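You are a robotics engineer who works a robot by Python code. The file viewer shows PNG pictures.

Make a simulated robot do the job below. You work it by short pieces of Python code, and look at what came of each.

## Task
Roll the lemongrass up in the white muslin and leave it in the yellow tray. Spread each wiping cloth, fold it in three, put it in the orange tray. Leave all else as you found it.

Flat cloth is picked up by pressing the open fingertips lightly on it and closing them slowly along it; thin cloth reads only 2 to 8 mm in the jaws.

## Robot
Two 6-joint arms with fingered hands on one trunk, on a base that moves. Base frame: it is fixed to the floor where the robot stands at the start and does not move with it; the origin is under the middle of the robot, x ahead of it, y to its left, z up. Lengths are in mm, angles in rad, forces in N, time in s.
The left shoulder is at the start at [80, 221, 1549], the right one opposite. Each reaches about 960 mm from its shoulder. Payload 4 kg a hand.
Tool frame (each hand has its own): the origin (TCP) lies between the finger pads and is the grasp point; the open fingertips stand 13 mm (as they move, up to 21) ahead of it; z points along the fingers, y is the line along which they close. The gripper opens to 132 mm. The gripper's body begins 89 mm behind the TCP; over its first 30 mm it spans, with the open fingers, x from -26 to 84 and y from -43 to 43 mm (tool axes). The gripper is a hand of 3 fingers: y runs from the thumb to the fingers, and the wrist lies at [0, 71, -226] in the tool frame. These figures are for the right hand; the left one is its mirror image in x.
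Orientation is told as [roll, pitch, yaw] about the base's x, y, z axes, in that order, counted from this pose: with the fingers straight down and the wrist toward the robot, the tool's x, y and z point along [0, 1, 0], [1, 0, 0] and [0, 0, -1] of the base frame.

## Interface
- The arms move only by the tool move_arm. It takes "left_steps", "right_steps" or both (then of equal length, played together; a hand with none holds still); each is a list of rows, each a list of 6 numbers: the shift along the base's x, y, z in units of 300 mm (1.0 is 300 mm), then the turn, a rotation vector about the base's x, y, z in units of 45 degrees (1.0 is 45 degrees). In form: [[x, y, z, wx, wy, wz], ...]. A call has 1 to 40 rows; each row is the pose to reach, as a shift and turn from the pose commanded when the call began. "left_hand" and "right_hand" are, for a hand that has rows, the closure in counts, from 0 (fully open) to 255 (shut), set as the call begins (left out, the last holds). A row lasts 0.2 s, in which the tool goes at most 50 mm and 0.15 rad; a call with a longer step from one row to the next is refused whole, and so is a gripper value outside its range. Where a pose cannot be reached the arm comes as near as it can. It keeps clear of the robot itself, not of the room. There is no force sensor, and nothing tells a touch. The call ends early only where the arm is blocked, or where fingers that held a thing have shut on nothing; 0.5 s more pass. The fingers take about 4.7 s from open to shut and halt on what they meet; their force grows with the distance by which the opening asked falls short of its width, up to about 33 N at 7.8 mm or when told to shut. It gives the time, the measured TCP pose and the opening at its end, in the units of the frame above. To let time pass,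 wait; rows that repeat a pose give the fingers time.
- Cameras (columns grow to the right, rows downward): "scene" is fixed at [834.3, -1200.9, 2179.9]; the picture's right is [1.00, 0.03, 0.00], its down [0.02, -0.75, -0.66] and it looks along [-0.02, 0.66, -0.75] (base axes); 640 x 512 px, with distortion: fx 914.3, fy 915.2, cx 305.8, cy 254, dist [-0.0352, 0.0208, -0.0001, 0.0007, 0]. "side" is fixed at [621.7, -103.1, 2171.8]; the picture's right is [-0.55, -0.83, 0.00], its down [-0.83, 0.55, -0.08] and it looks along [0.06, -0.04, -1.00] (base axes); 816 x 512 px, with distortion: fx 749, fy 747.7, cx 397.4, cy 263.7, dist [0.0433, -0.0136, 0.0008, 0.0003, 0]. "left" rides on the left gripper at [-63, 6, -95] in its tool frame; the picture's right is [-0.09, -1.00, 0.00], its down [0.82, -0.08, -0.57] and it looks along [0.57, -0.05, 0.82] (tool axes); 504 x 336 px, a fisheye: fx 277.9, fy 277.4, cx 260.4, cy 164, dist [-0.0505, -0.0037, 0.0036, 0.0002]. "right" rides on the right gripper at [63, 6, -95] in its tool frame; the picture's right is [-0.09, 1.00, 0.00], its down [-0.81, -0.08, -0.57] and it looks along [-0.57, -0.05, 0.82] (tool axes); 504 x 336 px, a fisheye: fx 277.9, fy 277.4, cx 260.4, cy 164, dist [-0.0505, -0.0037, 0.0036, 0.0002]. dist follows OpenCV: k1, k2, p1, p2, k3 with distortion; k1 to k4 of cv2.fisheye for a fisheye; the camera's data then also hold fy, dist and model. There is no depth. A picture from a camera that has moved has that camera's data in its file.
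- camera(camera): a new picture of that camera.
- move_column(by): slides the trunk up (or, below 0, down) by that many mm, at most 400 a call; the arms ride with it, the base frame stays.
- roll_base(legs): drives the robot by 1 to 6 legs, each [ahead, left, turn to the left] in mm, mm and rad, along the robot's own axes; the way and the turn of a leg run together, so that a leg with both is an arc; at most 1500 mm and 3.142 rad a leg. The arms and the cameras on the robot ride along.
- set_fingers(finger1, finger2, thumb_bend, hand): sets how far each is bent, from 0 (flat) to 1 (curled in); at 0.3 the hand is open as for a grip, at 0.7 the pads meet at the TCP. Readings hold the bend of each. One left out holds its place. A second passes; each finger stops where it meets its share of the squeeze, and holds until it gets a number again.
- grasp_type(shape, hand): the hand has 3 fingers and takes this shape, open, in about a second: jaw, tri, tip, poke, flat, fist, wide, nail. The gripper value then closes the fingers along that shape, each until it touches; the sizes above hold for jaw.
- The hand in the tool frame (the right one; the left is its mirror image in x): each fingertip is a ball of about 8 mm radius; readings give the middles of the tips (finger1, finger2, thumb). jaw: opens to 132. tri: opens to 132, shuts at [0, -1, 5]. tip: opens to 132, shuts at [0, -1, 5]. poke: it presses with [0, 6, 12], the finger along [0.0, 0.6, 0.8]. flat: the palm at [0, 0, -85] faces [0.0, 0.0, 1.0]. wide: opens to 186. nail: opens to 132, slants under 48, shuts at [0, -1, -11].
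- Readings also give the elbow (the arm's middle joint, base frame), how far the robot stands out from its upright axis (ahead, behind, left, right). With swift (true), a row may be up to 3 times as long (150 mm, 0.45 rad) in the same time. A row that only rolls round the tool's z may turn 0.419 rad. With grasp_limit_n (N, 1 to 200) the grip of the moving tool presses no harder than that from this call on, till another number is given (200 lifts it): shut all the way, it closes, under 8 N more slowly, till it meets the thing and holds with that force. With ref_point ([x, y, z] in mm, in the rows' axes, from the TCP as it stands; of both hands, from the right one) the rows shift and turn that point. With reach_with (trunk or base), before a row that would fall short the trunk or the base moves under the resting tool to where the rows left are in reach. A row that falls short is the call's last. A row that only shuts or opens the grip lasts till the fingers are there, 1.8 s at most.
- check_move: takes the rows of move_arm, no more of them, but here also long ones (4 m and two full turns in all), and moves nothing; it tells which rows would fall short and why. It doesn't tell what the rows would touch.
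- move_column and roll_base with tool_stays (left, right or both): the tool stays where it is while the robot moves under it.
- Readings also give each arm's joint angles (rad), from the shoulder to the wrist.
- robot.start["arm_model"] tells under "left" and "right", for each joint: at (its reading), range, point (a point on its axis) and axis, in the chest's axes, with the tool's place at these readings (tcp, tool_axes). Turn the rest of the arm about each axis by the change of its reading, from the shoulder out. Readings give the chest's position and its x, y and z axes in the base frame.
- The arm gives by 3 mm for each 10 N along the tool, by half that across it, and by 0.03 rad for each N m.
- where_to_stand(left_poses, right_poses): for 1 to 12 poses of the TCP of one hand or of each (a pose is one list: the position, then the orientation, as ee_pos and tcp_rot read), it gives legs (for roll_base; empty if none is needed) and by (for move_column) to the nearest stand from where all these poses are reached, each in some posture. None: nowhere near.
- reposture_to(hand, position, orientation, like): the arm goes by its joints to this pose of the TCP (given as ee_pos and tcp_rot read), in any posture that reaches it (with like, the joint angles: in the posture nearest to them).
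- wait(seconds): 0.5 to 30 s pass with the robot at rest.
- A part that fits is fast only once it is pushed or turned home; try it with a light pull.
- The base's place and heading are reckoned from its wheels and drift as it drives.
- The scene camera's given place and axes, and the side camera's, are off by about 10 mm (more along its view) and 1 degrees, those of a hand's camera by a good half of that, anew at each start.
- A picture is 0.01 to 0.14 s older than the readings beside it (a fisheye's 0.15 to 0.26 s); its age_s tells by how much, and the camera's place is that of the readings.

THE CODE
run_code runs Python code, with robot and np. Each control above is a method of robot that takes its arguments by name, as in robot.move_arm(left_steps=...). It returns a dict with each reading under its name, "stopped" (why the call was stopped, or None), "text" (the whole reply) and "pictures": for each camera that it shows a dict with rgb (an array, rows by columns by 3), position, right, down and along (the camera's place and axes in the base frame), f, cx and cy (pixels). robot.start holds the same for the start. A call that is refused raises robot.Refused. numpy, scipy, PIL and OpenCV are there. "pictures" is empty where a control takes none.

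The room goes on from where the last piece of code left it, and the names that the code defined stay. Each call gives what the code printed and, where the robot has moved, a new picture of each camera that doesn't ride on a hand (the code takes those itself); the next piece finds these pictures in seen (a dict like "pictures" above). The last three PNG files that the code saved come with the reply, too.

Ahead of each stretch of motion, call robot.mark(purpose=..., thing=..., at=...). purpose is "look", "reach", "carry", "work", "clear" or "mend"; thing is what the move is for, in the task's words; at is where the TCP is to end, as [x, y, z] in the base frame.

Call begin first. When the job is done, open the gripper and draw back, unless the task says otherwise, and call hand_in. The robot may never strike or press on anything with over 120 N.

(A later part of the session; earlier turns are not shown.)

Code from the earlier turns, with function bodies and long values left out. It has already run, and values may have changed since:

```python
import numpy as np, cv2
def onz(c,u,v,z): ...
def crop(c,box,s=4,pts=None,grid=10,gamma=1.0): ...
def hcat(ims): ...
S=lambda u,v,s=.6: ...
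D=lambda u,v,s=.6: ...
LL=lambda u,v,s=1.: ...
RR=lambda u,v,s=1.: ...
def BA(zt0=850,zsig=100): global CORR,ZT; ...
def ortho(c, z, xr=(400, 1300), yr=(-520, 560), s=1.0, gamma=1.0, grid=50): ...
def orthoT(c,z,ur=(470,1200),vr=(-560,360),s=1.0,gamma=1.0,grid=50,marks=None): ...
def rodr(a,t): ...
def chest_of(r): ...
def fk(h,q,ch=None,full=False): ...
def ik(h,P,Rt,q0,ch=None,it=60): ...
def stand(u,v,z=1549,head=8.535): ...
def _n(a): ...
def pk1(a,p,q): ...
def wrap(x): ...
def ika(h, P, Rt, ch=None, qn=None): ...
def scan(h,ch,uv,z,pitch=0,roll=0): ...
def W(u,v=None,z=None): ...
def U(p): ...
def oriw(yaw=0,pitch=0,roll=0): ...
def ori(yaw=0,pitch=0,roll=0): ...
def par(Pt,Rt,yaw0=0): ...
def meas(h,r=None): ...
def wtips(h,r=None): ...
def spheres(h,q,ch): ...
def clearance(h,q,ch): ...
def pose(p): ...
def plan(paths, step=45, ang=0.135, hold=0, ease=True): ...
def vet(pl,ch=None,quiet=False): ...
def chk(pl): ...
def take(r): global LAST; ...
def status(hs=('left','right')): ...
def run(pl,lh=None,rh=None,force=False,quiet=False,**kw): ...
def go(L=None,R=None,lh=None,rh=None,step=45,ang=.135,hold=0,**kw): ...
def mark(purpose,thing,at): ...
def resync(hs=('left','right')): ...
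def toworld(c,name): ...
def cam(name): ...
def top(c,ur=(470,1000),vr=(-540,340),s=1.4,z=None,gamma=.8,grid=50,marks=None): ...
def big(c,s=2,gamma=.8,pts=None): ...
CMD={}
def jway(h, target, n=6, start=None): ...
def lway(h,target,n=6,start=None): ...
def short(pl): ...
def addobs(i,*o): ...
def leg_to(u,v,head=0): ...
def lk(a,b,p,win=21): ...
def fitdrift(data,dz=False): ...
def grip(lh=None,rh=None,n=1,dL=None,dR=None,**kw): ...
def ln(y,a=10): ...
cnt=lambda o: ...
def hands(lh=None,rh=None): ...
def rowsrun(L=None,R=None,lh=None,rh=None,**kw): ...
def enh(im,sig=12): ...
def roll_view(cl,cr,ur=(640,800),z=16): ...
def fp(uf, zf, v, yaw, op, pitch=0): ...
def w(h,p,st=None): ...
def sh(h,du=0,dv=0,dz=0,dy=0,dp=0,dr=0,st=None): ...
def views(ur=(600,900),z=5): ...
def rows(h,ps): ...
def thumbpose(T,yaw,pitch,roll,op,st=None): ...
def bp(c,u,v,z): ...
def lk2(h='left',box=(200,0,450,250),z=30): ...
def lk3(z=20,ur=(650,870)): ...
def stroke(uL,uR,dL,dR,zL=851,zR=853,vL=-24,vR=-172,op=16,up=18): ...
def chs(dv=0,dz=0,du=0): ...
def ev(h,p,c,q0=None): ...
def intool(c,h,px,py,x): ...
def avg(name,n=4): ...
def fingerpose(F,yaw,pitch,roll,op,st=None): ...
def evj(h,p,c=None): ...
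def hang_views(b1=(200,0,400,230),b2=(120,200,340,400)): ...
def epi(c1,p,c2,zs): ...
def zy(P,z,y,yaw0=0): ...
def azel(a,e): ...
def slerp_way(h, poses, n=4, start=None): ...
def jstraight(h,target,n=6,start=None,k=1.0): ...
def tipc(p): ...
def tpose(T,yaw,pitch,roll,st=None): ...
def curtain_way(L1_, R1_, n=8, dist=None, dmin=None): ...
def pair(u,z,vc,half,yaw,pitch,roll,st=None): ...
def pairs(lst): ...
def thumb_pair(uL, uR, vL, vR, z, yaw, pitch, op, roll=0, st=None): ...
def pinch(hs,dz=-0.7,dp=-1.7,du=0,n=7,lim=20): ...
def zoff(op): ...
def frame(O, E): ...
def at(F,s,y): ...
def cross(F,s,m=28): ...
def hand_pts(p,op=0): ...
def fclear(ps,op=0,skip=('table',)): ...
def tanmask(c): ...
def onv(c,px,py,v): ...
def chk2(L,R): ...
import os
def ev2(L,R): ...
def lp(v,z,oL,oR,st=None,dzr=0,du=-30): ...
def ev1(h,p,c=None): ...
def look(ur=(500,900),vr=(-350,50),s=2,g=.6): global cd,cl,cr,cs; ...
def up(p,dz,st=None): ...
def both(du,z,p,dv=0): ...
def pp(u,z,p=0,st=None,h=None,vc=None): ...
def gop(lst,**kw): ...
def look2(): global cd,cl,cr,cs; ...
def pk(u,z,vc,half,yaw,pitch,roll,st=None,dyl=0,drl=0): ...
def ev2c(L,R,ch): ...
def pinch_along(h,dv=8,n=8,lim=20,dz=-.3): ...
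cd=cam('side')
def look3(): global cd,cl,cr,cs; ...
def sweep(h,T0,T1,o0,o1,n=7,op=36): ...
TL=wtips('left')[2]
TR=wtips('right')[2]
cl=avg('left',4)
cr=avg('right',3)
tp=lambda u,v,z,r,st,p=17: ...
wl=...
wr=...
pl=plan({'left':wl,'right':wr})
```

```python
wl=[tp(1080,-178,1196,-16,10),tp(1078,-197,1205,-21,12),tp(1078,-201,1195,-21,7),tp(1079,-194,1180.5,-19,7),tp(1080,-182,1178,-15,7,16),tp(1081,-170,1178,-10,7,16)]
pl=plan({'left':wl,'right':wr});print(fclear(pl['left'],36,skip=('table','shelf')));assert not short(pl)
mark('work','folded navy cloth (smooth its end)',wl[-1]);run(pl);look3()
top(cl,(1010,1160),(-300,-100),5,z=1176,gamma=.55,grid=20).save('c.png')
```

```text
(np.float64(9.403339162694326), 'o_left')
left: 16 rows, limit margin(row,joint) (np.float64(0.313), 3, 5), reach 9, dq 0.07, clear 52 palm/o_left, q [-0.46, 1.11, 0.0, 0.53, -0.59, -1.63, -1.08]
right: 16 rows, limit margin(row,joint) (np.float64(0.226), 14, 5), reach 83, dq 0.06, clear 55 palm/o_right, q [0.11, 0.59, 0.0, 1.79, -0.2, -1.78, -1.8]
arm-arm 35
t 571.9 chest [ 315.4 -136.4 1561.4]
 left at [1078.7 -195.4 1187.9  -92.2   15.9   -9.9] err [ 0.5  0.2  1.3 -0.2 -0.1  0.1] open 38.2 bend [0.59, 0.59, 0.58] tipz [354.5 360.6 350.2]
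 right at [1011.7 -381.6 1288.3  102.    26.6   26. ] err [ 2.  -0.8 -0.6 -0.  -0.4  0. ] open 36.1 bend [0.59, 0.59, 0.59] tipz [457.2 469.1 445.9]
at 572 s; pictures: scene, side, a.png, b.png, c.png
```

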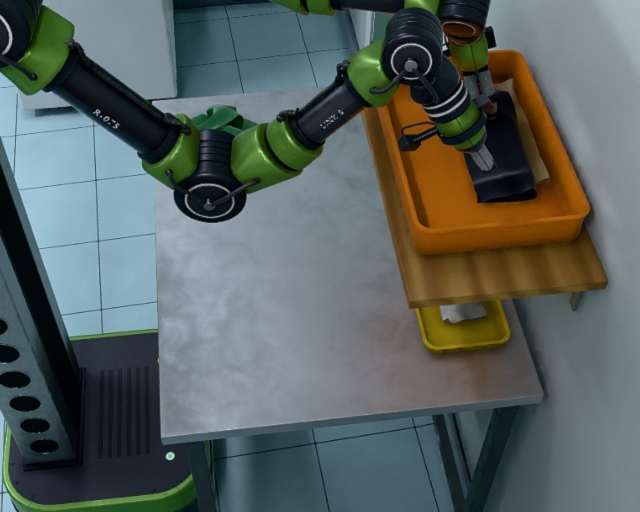

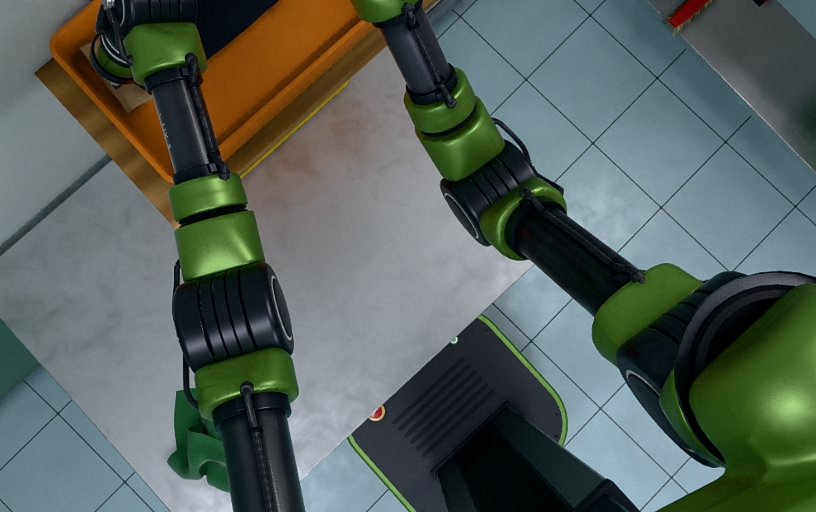

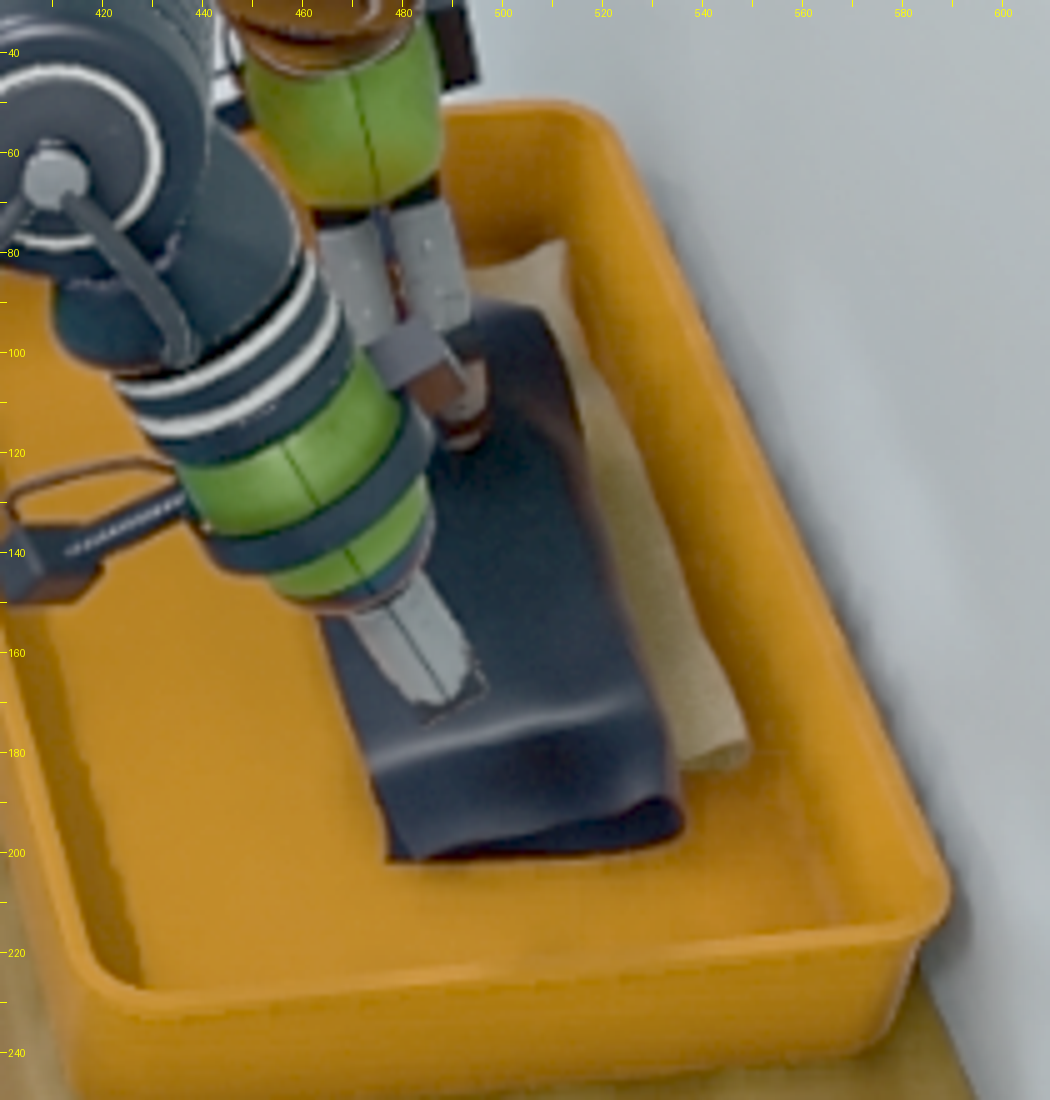

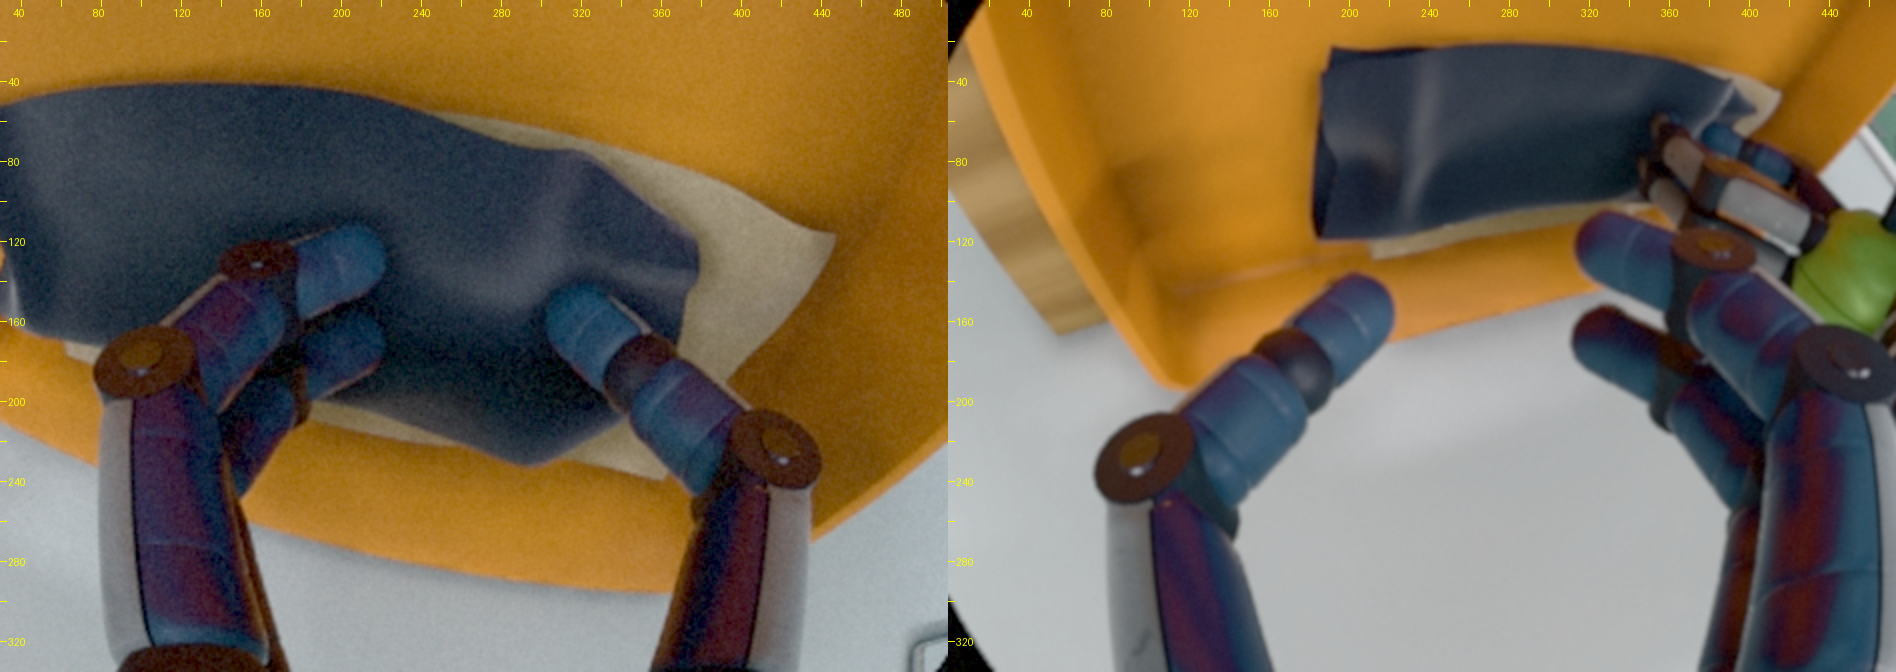

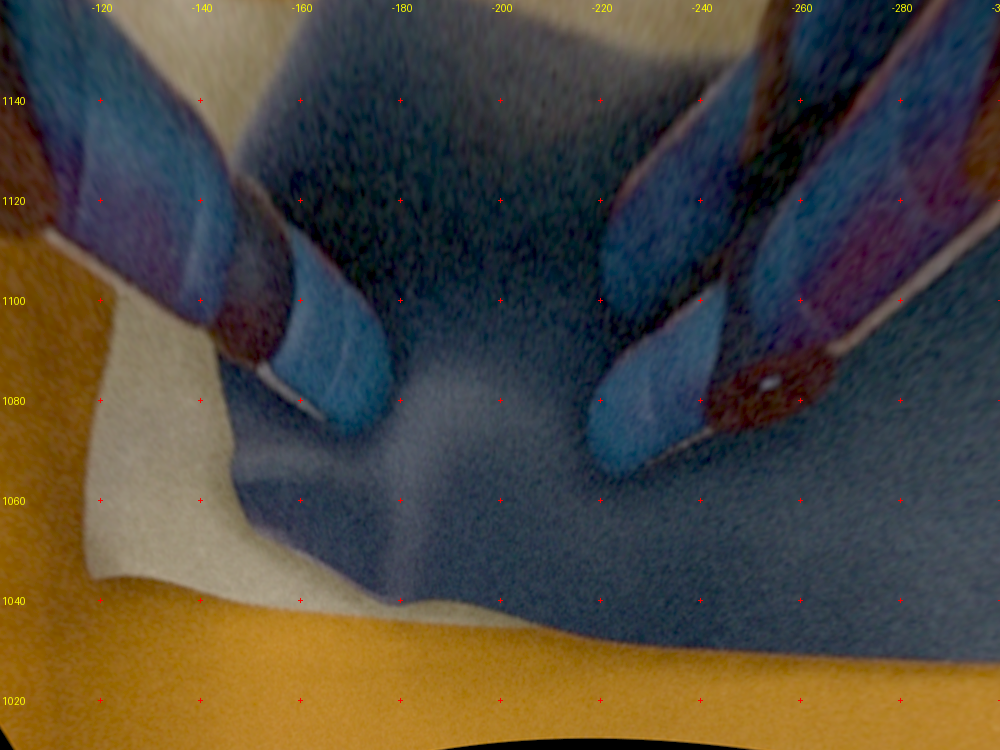

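```python
cs=avg('scene',2)
print(np.round(onz(cd,176,390,ZT+1)),np.round(onz(cd,220,389,ZT+1)),np.round(onz(cd,174,440,ZT+1)))
wl=[sh('left',-3,-2,28,0,2,-3,20),(1045,-185,1262,-97,23,-20),(955,-130,1292,-98,29,-24),(850,-10,1235,-85,36,-22),(790,110,1060,-30,32,-15),(762,155,940,25,15,-6),(757,168,890,50,4,0)]
wr=[sh('right',-20,0,6,2,1,0),(930,-378,1305,110,31,27),(850,-365,1285,116,36,28),(770,-330,1220,118,46,28),(700,-270,1130,114,60,27),(660,-215,1070,108,72,26),(640,-185,1045,105,78,26)]
for a,b in zip(wl,wr): print(chk2(a,b))
pl=plan({'left':wl,'right':wr});print(vet(pl),short(pl),fclear(pl['left'],36,skip=('table',)),fclear(pl['right'],36,skip=('table',)))
```

```text
[771. 181. 823.] [719. 122. 823.] [707. 241. 823.]
L 0.29/5 r28  R 0.21/5 r237 gap 110 clr 70
L 0.19/5 r101  R 0.21/5 r311 gap 146 clr 83
L 0.05/5 r233  R 0.13/3 r399 gap 190 clr 109
L 0.04/5 r359  R 0.01/3 r441 gap 259 clr 153
L -0.00/5 r286  R 0.25/3 r363 gap 260 clr 202
L -0.10/5 r164  R 0.41/5 r262 gap 206 clr 183
L 0.02/5 r111  R 0.21/5 r211 gap 196 clr 138
left: 28 rows, limit margin(row,joint) (np.float64(-0.111), 22, 5), reach 21, dq 0.33, clear 65 palm/o_left, q [0.33, 0.12, 0.0, 1.34, 0.39, -1.99, 0.58]
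right: 28 rows, limit margin(row,joint) (np.float64(0.003), 8, 3), reach 211, dq 0.19, clear 97 cam/o_front, q [-1.47, -0.5, 0.0, 1.78, -1.35, -1.79, 0.3]
arm-arm 104
['left hand would fall short: row 18, 19, 20, 21, 22, 23, 24, 25, 26, 27, 28 (row 18: joint 5 at its end (1 is at the shoulder); short by 19.0 mm and 0.14 rad; another posture of the arm reaches the last pose; with reach_with the robot looks for a place from which the rows are in reach)']
False True (np.float64(18.477651813769565), 'o_left') (np.float64(56.4113073447939), 'o_front')
at 572 s; pictures: scene, side
```

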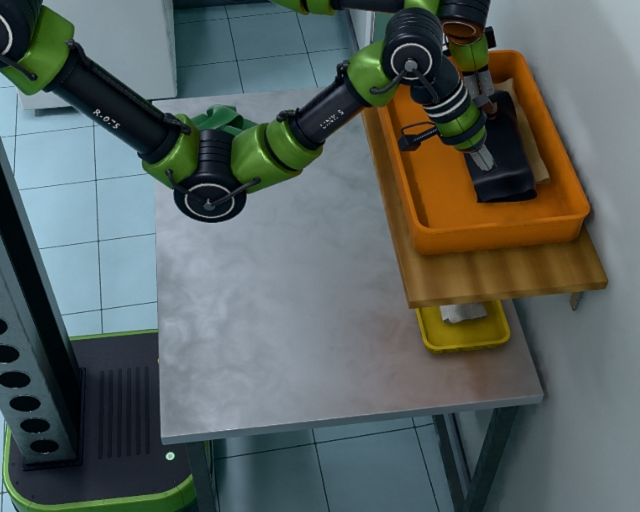

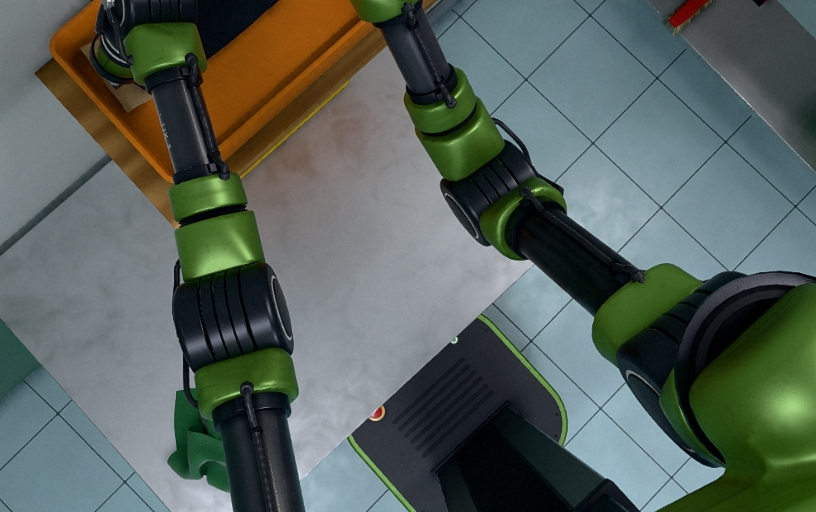

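```python
for y in (30,45,60): print(y,ev1('left',(745,170,832,y,0,0)),ev1('left',(745,170,860,y,3,0)))
wl=[sh('left',-3,-2,28,0,2,-3,20),(1045,-185,1262,-97,24,-20),(955,-130,1290,-100,33,-24),(855,-10,1225,-88,43,-22),(795,105,1060,-35,46,-14),(760,150,940,20,30,-5),(748,168,880,47,10,0)]
wr=[sh('right',-20,0,6,2,1,0),(935,-378,1300,110,31,27),(860,-365,1275,114,37,28),(785,-330,1205,116,47,28),(710,-270,1125,114,60,27),(665,-215,1070,108,70,28),(645,-185,1045,105,76,30)]
for a,b in zip(wl,wr): print(chk2(a,b))
pl=plan({'left':wl,'right':wr});print(vet(pl),short(pl),fclear(pl['left'],36,skip=('table',)),fclear(pl['right'],36,skip=('table',)))
```

```text
30 (np.float64(0.09), 57, [0.28, 0.23, 0.0, 1.01, 0.17, -1.92, 0.24]) (np.float64(0.02), 87, [0.29, 0.15, 0.0, 1.21, 0.18, -1.99, 0.25])
45 (np.float64(0.13), 61, [0.32, 0.21, 0.0, 1.04, 0.31, -1.88, 0.46]) (np.float64(0.06), 91, [0.33, 0.14, 0.0, 1.23, 0.32, -1.94, 0.47])
60 (np.float64(0.2), 67, [0.36, 0.18, 0.0, 1.08, 0.43, -1.81, 0.67]) (np.float64(0.14), 97, [0.37, 0.11, 0.0, 1.26, 0.45, -1.87, 0.69])
L 0.29/5 r28  R 0.21/5 r237 gap 110 clr 70
L 0.20/5 r104  R 0.23/5 r305 gap 140 clr 81
L 0.13/5 r245  R 0.17/3 r388 gap 177 clr 102
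L 0.24/3 r364  R 0.07/3 r420 gap 241 clr 148
L 0.35/5 r308  R 0.27/3 r356 gap 273 clr 209
L 0.15/5 r203  R 0.51/5 r270 gap 200 clr 172
L 0.09/5 r125  R 0.32/5 r220 gap 193 clr 126
left: 28 rows, limit margin(row,joint) (np.float64(0.089), 27, 5), reach 21, dq 0.35, clear 65 palm/o_left, q [0.35, 0.05, 0.0, 1.41, 0.37, -1.92, 0.47]
right: 28 rows, limit margin(row,joint) (np.float64(0.069), 7, 3), reach 220, dq 0.19, clear 97 cam/o_front, q [-1.42, -0.54, 0.0, 1.82, -1.34, -1.69, 0.31]
arm-arm 104
True False (np.float64(18.52396783117198), 'o_left') (np.float64(44.15433816814845), 'o_front')
at 572 s; pictures: scene, side
```

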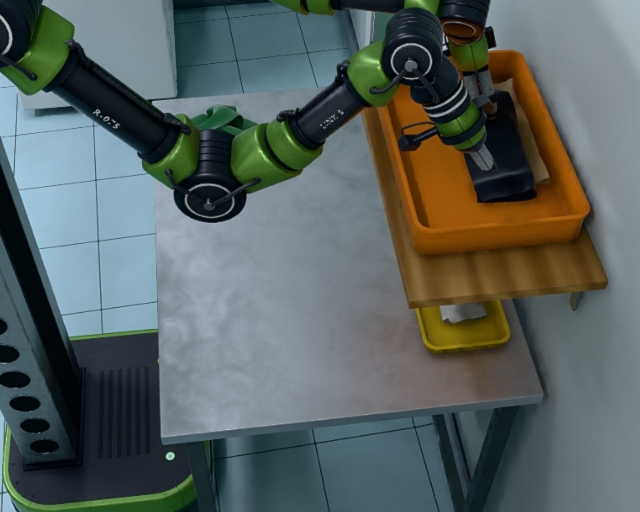

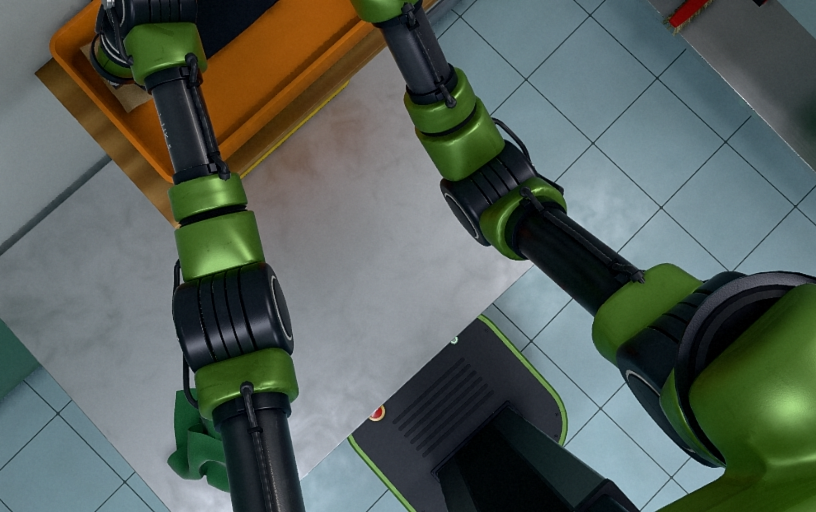

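```python
mark('reach','green wiping cloth (corner)',(742,168,832));run(pl,lh=cnt(34),rh=cnt(50))
cs=avg('scene',3);cd=avg('side',2);cl=avg('left',3)
hcat([top(cs,(880,1190),(-500,-70),2,z=1175,gamma=.6),top(cd,(880,1190),(-500,-70),2,z=1175,gamma=.6)]).save('a.png')
big(cl,3,.7).save('b.png')
hcat([top(cl,(600,820),(60,300),3,gamma=.7,grid=20),crop(cs,(410,50,600,240),4,gamma=.55)]).save('c.png')
```

```text
left: 28 rows, limit margin(row,joint) (np.float64(0.089), 27, 5), reach 21, dq 0.35, clear 65 palm/o_left, q [0.35, 0.05, 0.0, 1.41, 0.37, -1.92, 0.47]
right: 28 rows, limit margin(row,joint) (np.float64(0.069), 7, 3), reach 220, dq 0.19, clear 97 cam/o_front, q [-1.42, -0.54, 0.0, 1.82, -1.34, -1.69, 0.31]
arm-arm 104
STOPPED stopped in row 4 (left hand): the held thing left the tool; the commanded pose is now the measured one
 left at [1041.6 -182.4 1264.9  -96.9   24.7  -20. ] err [ 293.6 -350.4  384.9 -143.9   14.7  -20. ] open 33.8 bend [0.6, 0.6, 0.59] tipz [432.3 443.1 423.9]
 right at [ 933.3 -378.1 1298.9  110.3   31.3   27.2] err [ 288.3 -193.1  253.9    5.3  -44.7   -2.8] open 49.9 bend [0.55, 0.55, 0.55] tipz [465.6 480.5 458.5]
Traceback (most recent call last):
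  File "code258", line 2, in <module>
    mark('reach','green wiping cloth (corner)',(742,168,832));run(pl,lh=cnt(34),rh=cnt(50))
                                                              ~~~^^^^^^^^^^^^^^^^^^^^^^^^^^
RuntimeError: stopped
at 573 s; pictures: scene, side
```

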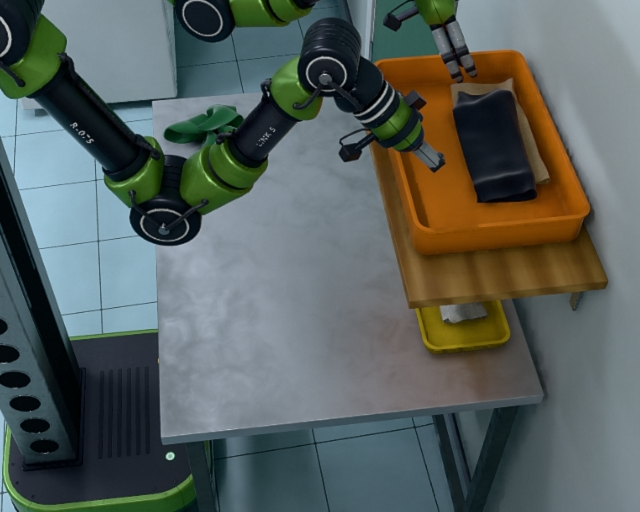

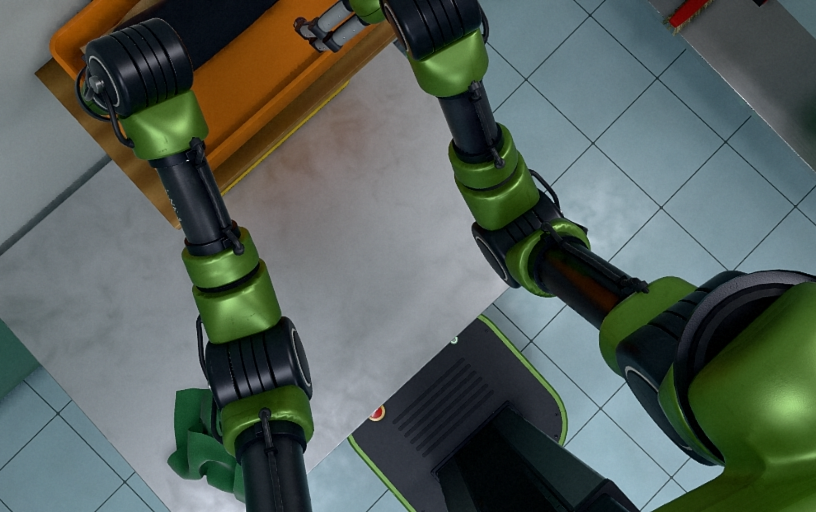

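```python
CMD['left'][3]=-97;CMD['right'][3]=110;resync();status()
cs=avg('scene',3);cl=avg('left',3);cr=avg('right',3)
crop(cs,(410,50,600,240),6,gamma=.55).save('a.png')
hcat([crop(cl,(30,0,504,250),2,grid=20,gamma=.6),crop(cr,(0,0,474,250),2,grid=20,gamma=.6)]).save('b.png')
hcat([top(cs,(960,1190),(-450,-80),2.4,z=1175,gamma=.6),top(cl,(960,1190),(-450,-80),2.4,z=1175,gamma=.6)]).save('c.png')
```

```text
left at [1041.6 -182.4 1264.9  -96.9   24.7  -20. ] err [0. 0. 0. 0. 0. 0.] open 33.8 bend [0.6, 0.6, 0.59] tipz [432.3 443.1 423.9]
 right at [ 933.3 -378.1 1298.9  110.3   31.3   27.2] err [0. 0. 0. 0. 0. 0.] open 49.9 bend [0.55, 0.55, 0.55] tipz [465.6 480.5 458.5]
at 573 s; pictures: a.png, b.png, c.png
```

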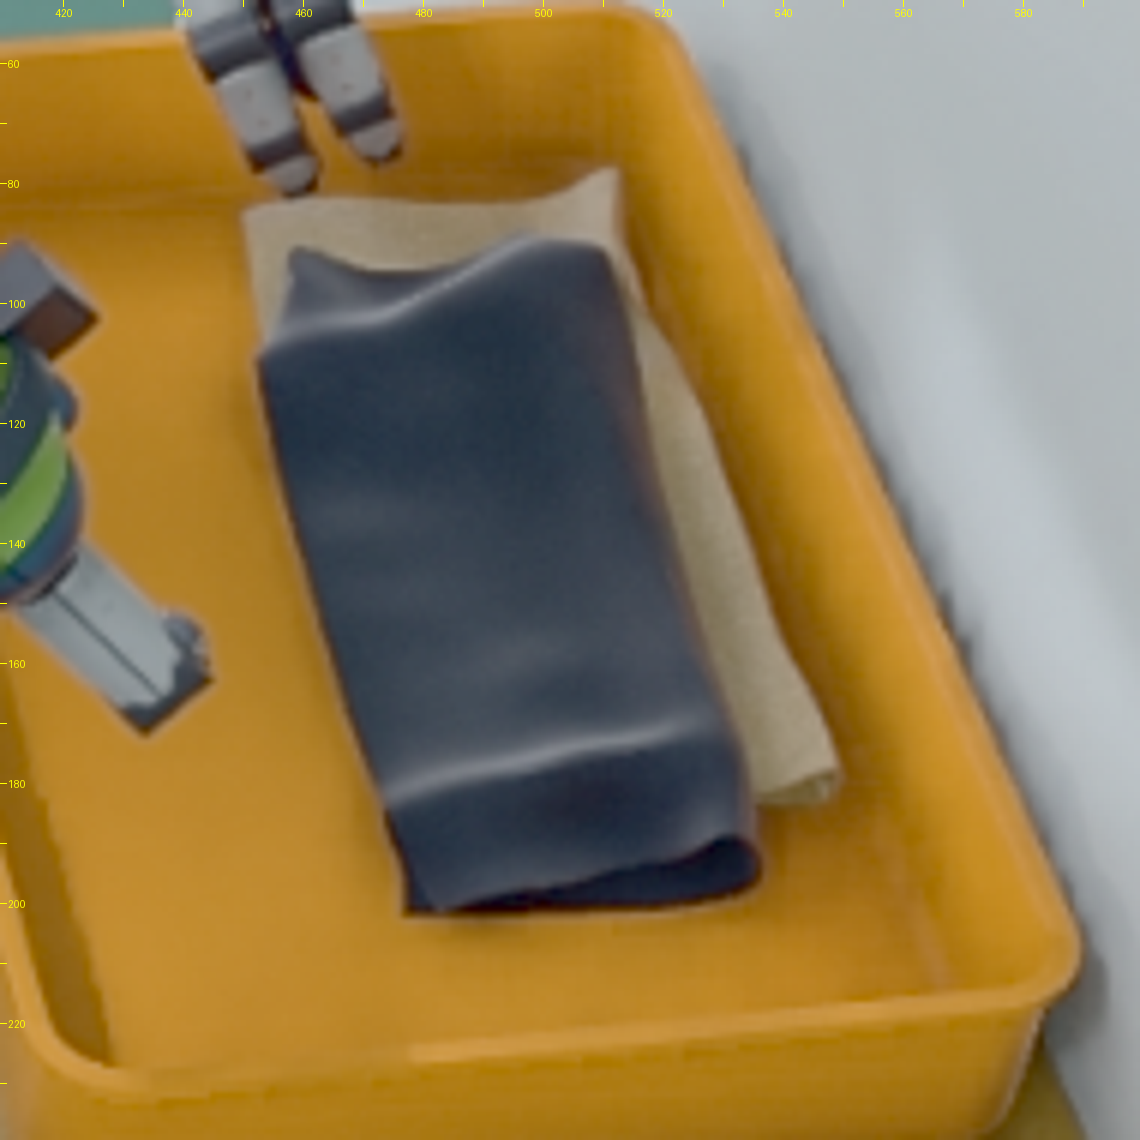

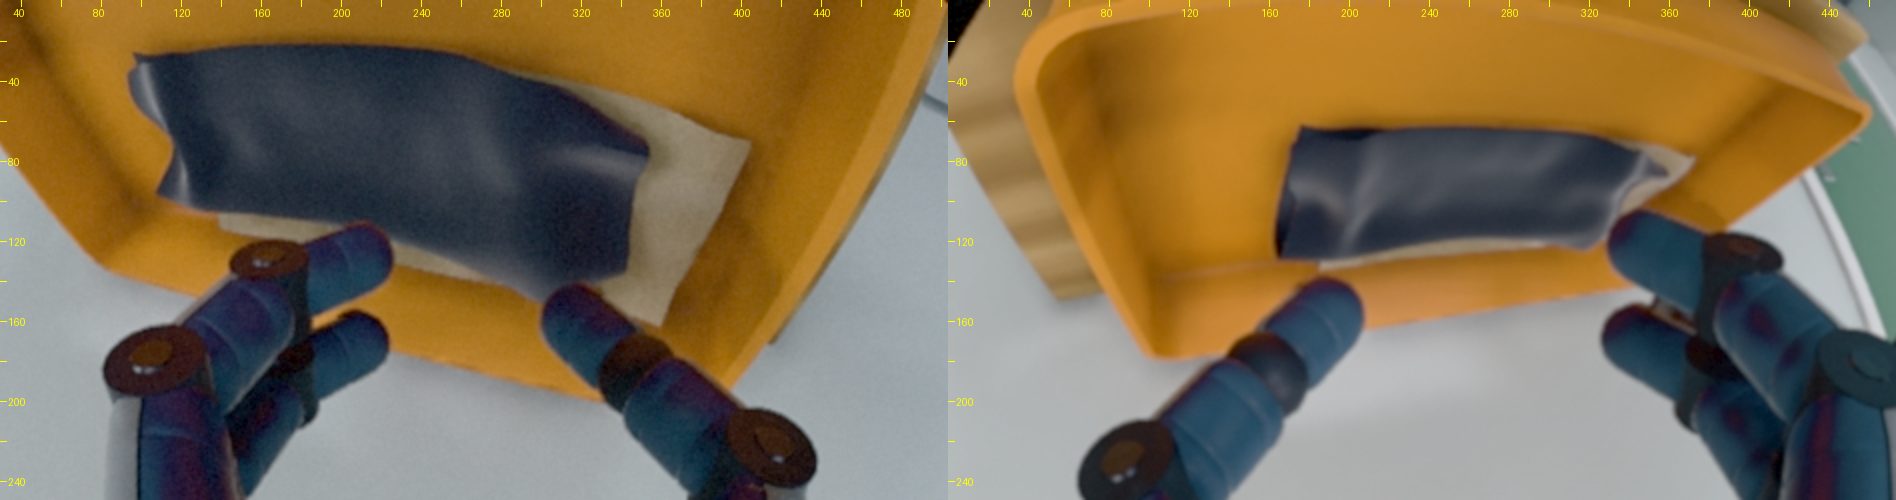

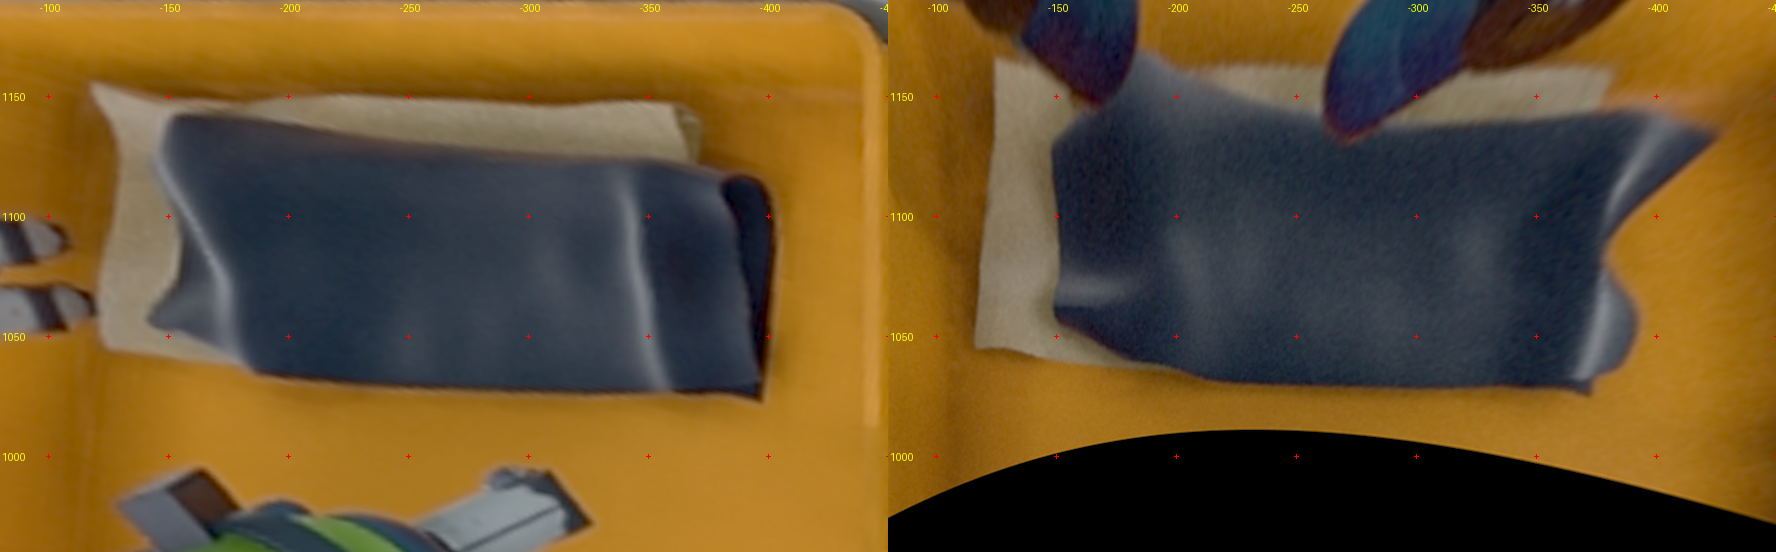

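```python
pl=plan({'left':wl[2:],'right':wr[2:]});assert not short(pl)
mark('reach','green wiping cloth (corner)',(742,168,832));run(pl)
cs=avg('scene',3);cd=avg('side',2);cl=avg('left',3)
big(cl,3,.7).save('b.png')
hcat([top(cl,(600,820),(60,300),3,gamma=.7,grid=20),top(cs,(500,820),(60,330),2,gamma=.7)]).save('c.png')
```

```text
left: 25 rows, limit margin(row,joint) (np.float64(0.088), 24, 5), reach 125, dq 0.23, clear 88 cam/o_front, q [0.35, 0.04, 0.0, 1.41, 0.37, -1.92, 0.47]
right: 25 rows, limit margin(row,joint) (np.float64(0.066), 4, 3), reach 220, dq 0.19, clear 119 palm/o_front, q [-1.43, -0.54, 0.0, 1.82, -1.34, -1.69, 0.32]
arm-arm 154
t 579.9 chest [ 311.2 -134.7 1561.4]
 left at [747.9 168.  880.6  47.1   9.9  -0. ] err [-0.1  0.   0.6  0.1 -0.1 -0. ] open 33.8 bend [0.6, 0.6, 0.59] tipz [50.  47.3 43.6]
 right at [ 643.3 -184.2 1045.2  105.2   76.1   29.8] err [-1.7  0.8  0.2  0.2  0.1 -0.2] open 49.9 bend [0.55, 0.55, 0.55] tipz [206.6 229.8 211.5]
at 580 s; pictures: scene, side, b.png, c.png
```

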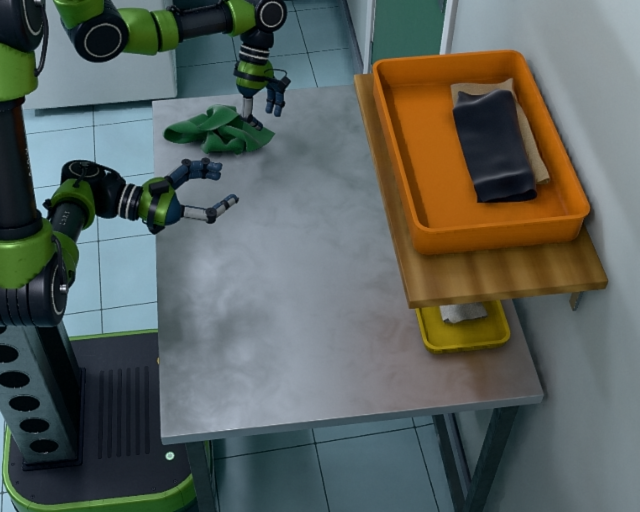

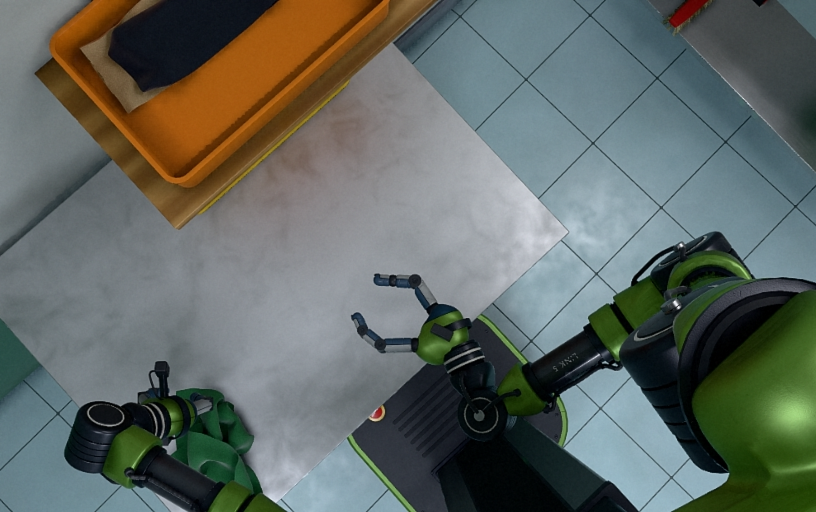

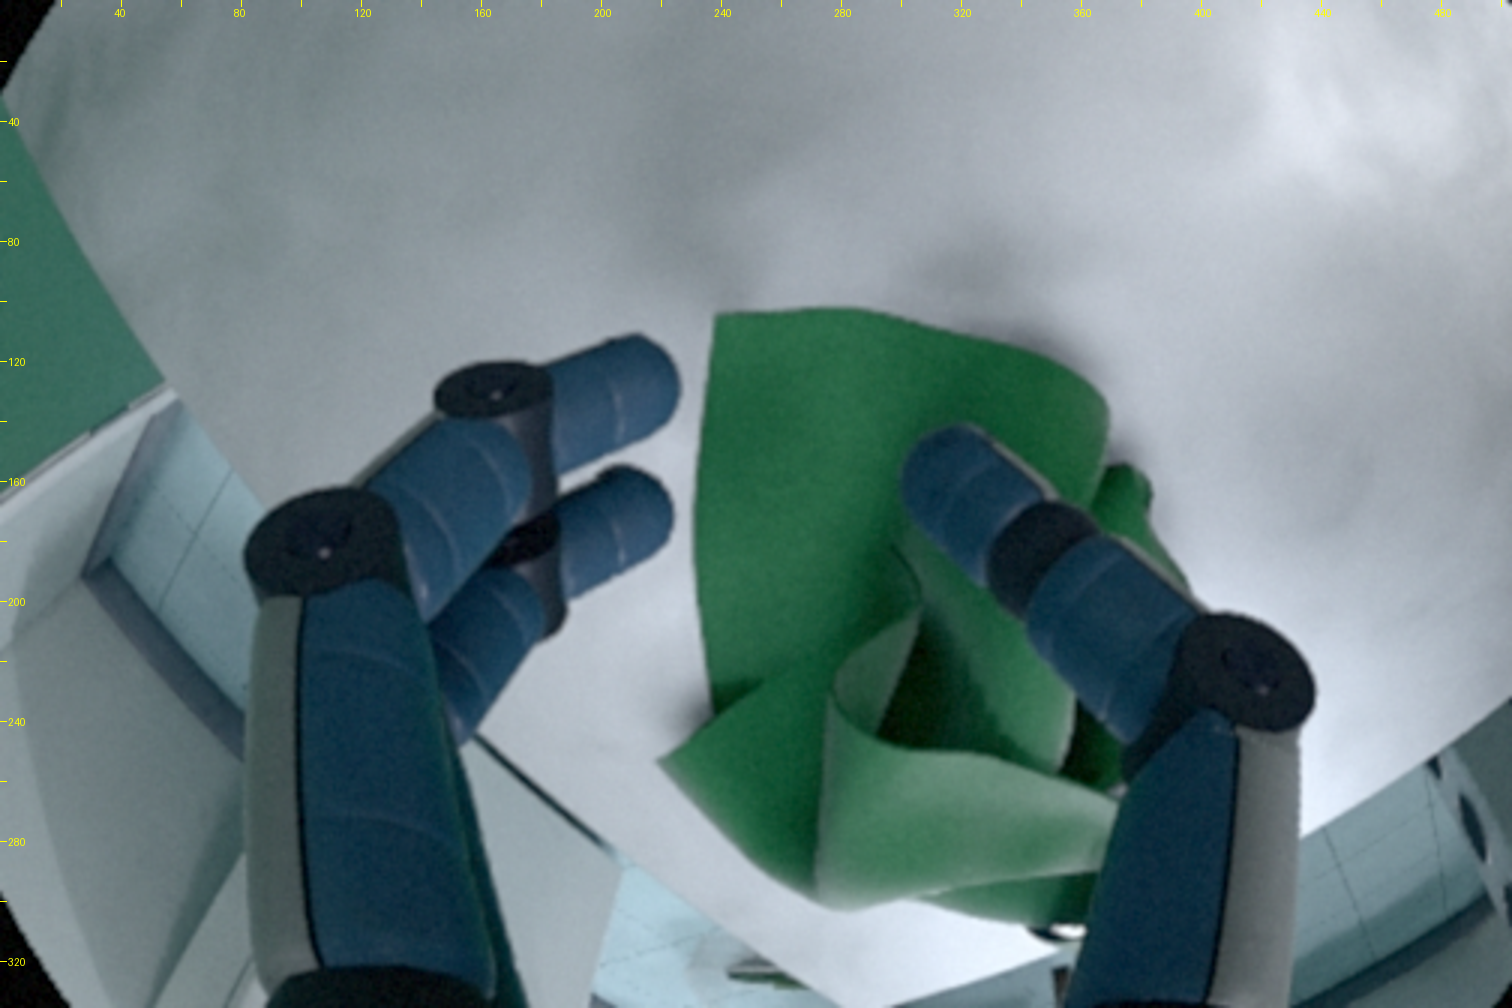

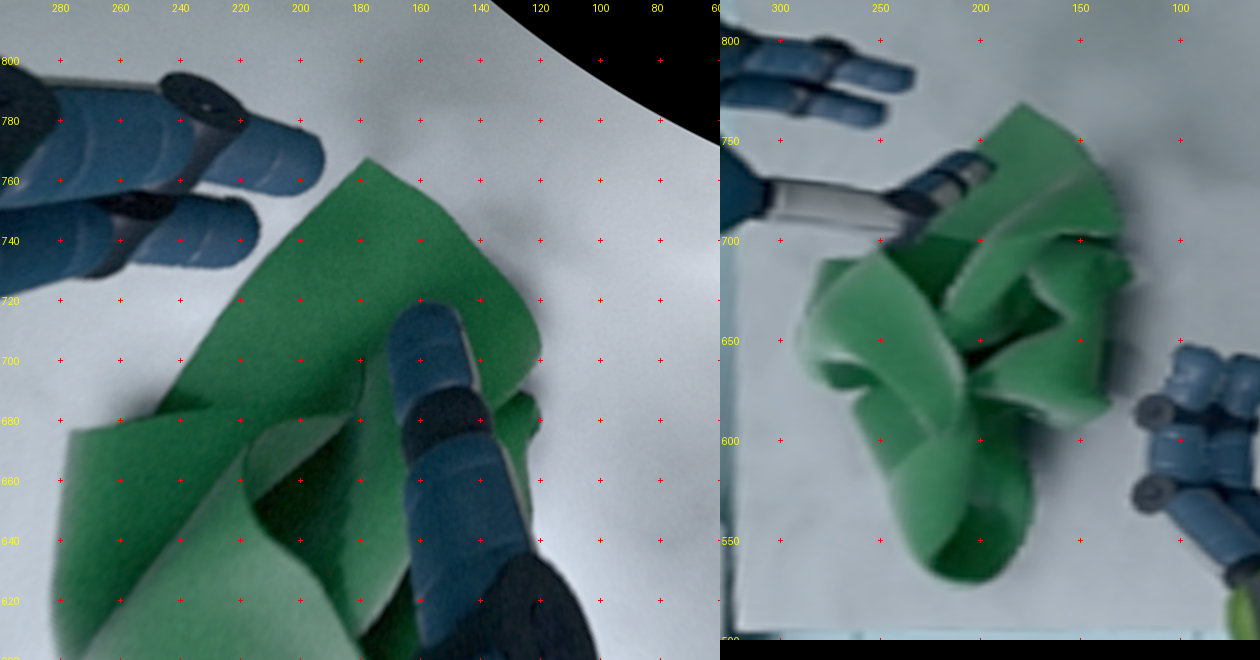

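```python
fs=sorted(os.listdir('pics'));print(len(fs),fs[-12:])
crop(cs,(195,90,295,170),11,gamma=.7).save('a.png');crop(cl,(220,90,400,270),6,gamma=.7).save('b.png')
```

```text
2026 ['995_scene.json', '995_scene.png', '996_side.json', '996_side.png', '997_left.json', '997_left.png', '998_right.json', '998_right.png', '999_scene.json', '999_scene.png', '999_side.json', '999_side.png']
at 580 s; pictures: a.png, b.png
```

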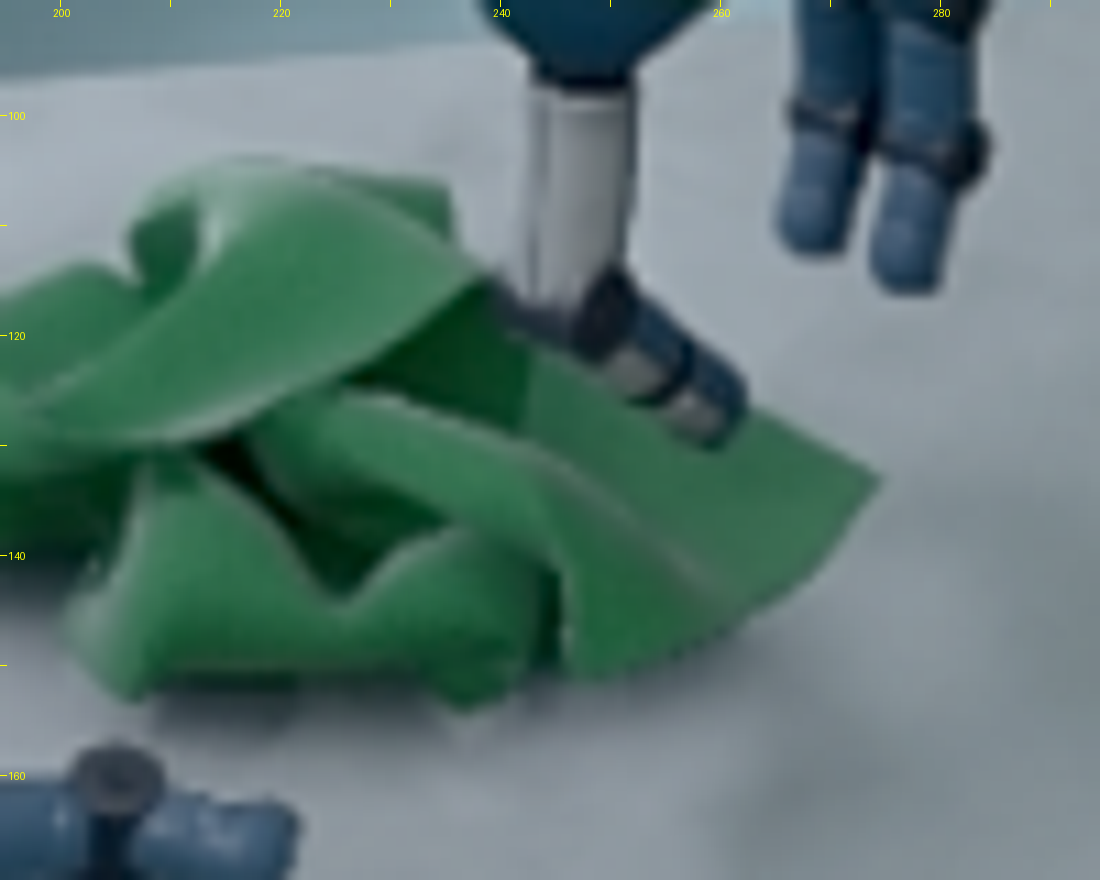

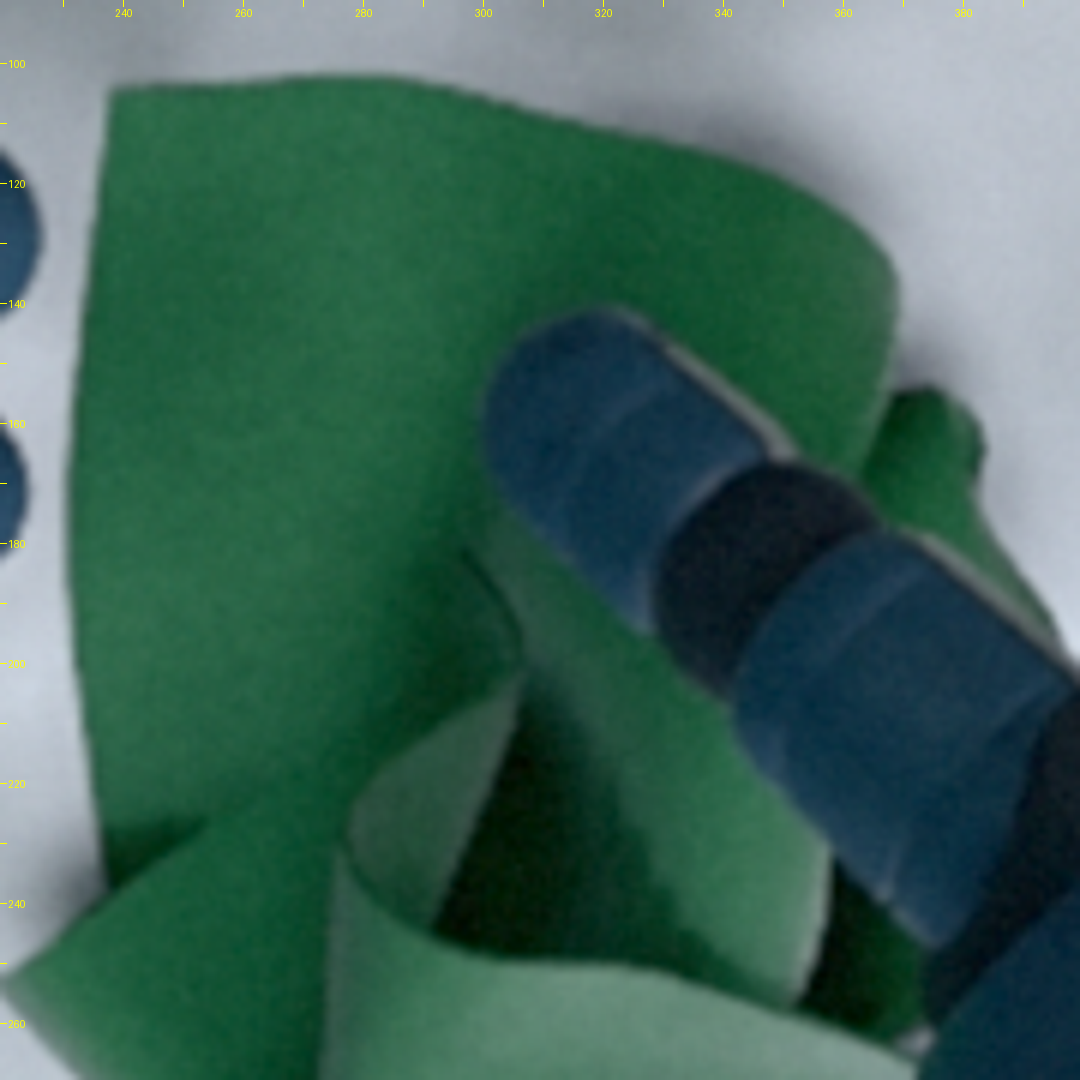

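```python
c43,s43=np.cos(np.radians(43)),np.sin(np.radians(43))
G0=(728.7,173.9,832,43,.8*c43,.8*s43)
pl=plan({'left':[(735,172,856,44,4,.3,20),up(G0,8,12),up(G0,0,5)]});assert not short(pl)
run(pl,lh=cnt(30))
cl=cam('left');big(cl,2,.7).save('a.png')
```

```text
left: 5 rows, limit margin(row,joint) (np.float64(0.075), 1, 5), reach 70, dq 0.09, clear 80 palm/table, q [0.33, 0.16, 0.0, 1.1, 0.27, -1.89, 0.42]
t 581.2 chest [ 310.8 -135.  1561.6]
 left at [728.4 173.9 834.8  43.    0.2   0.6] err [-0.3 -0.   2.8  0.  -0.4  0.1] open 30.6 bend [0.61, 0.61, 0.61] tipz [0.1 0.2 1.5]
at 581 s; pictures: scene, side, a.png
```

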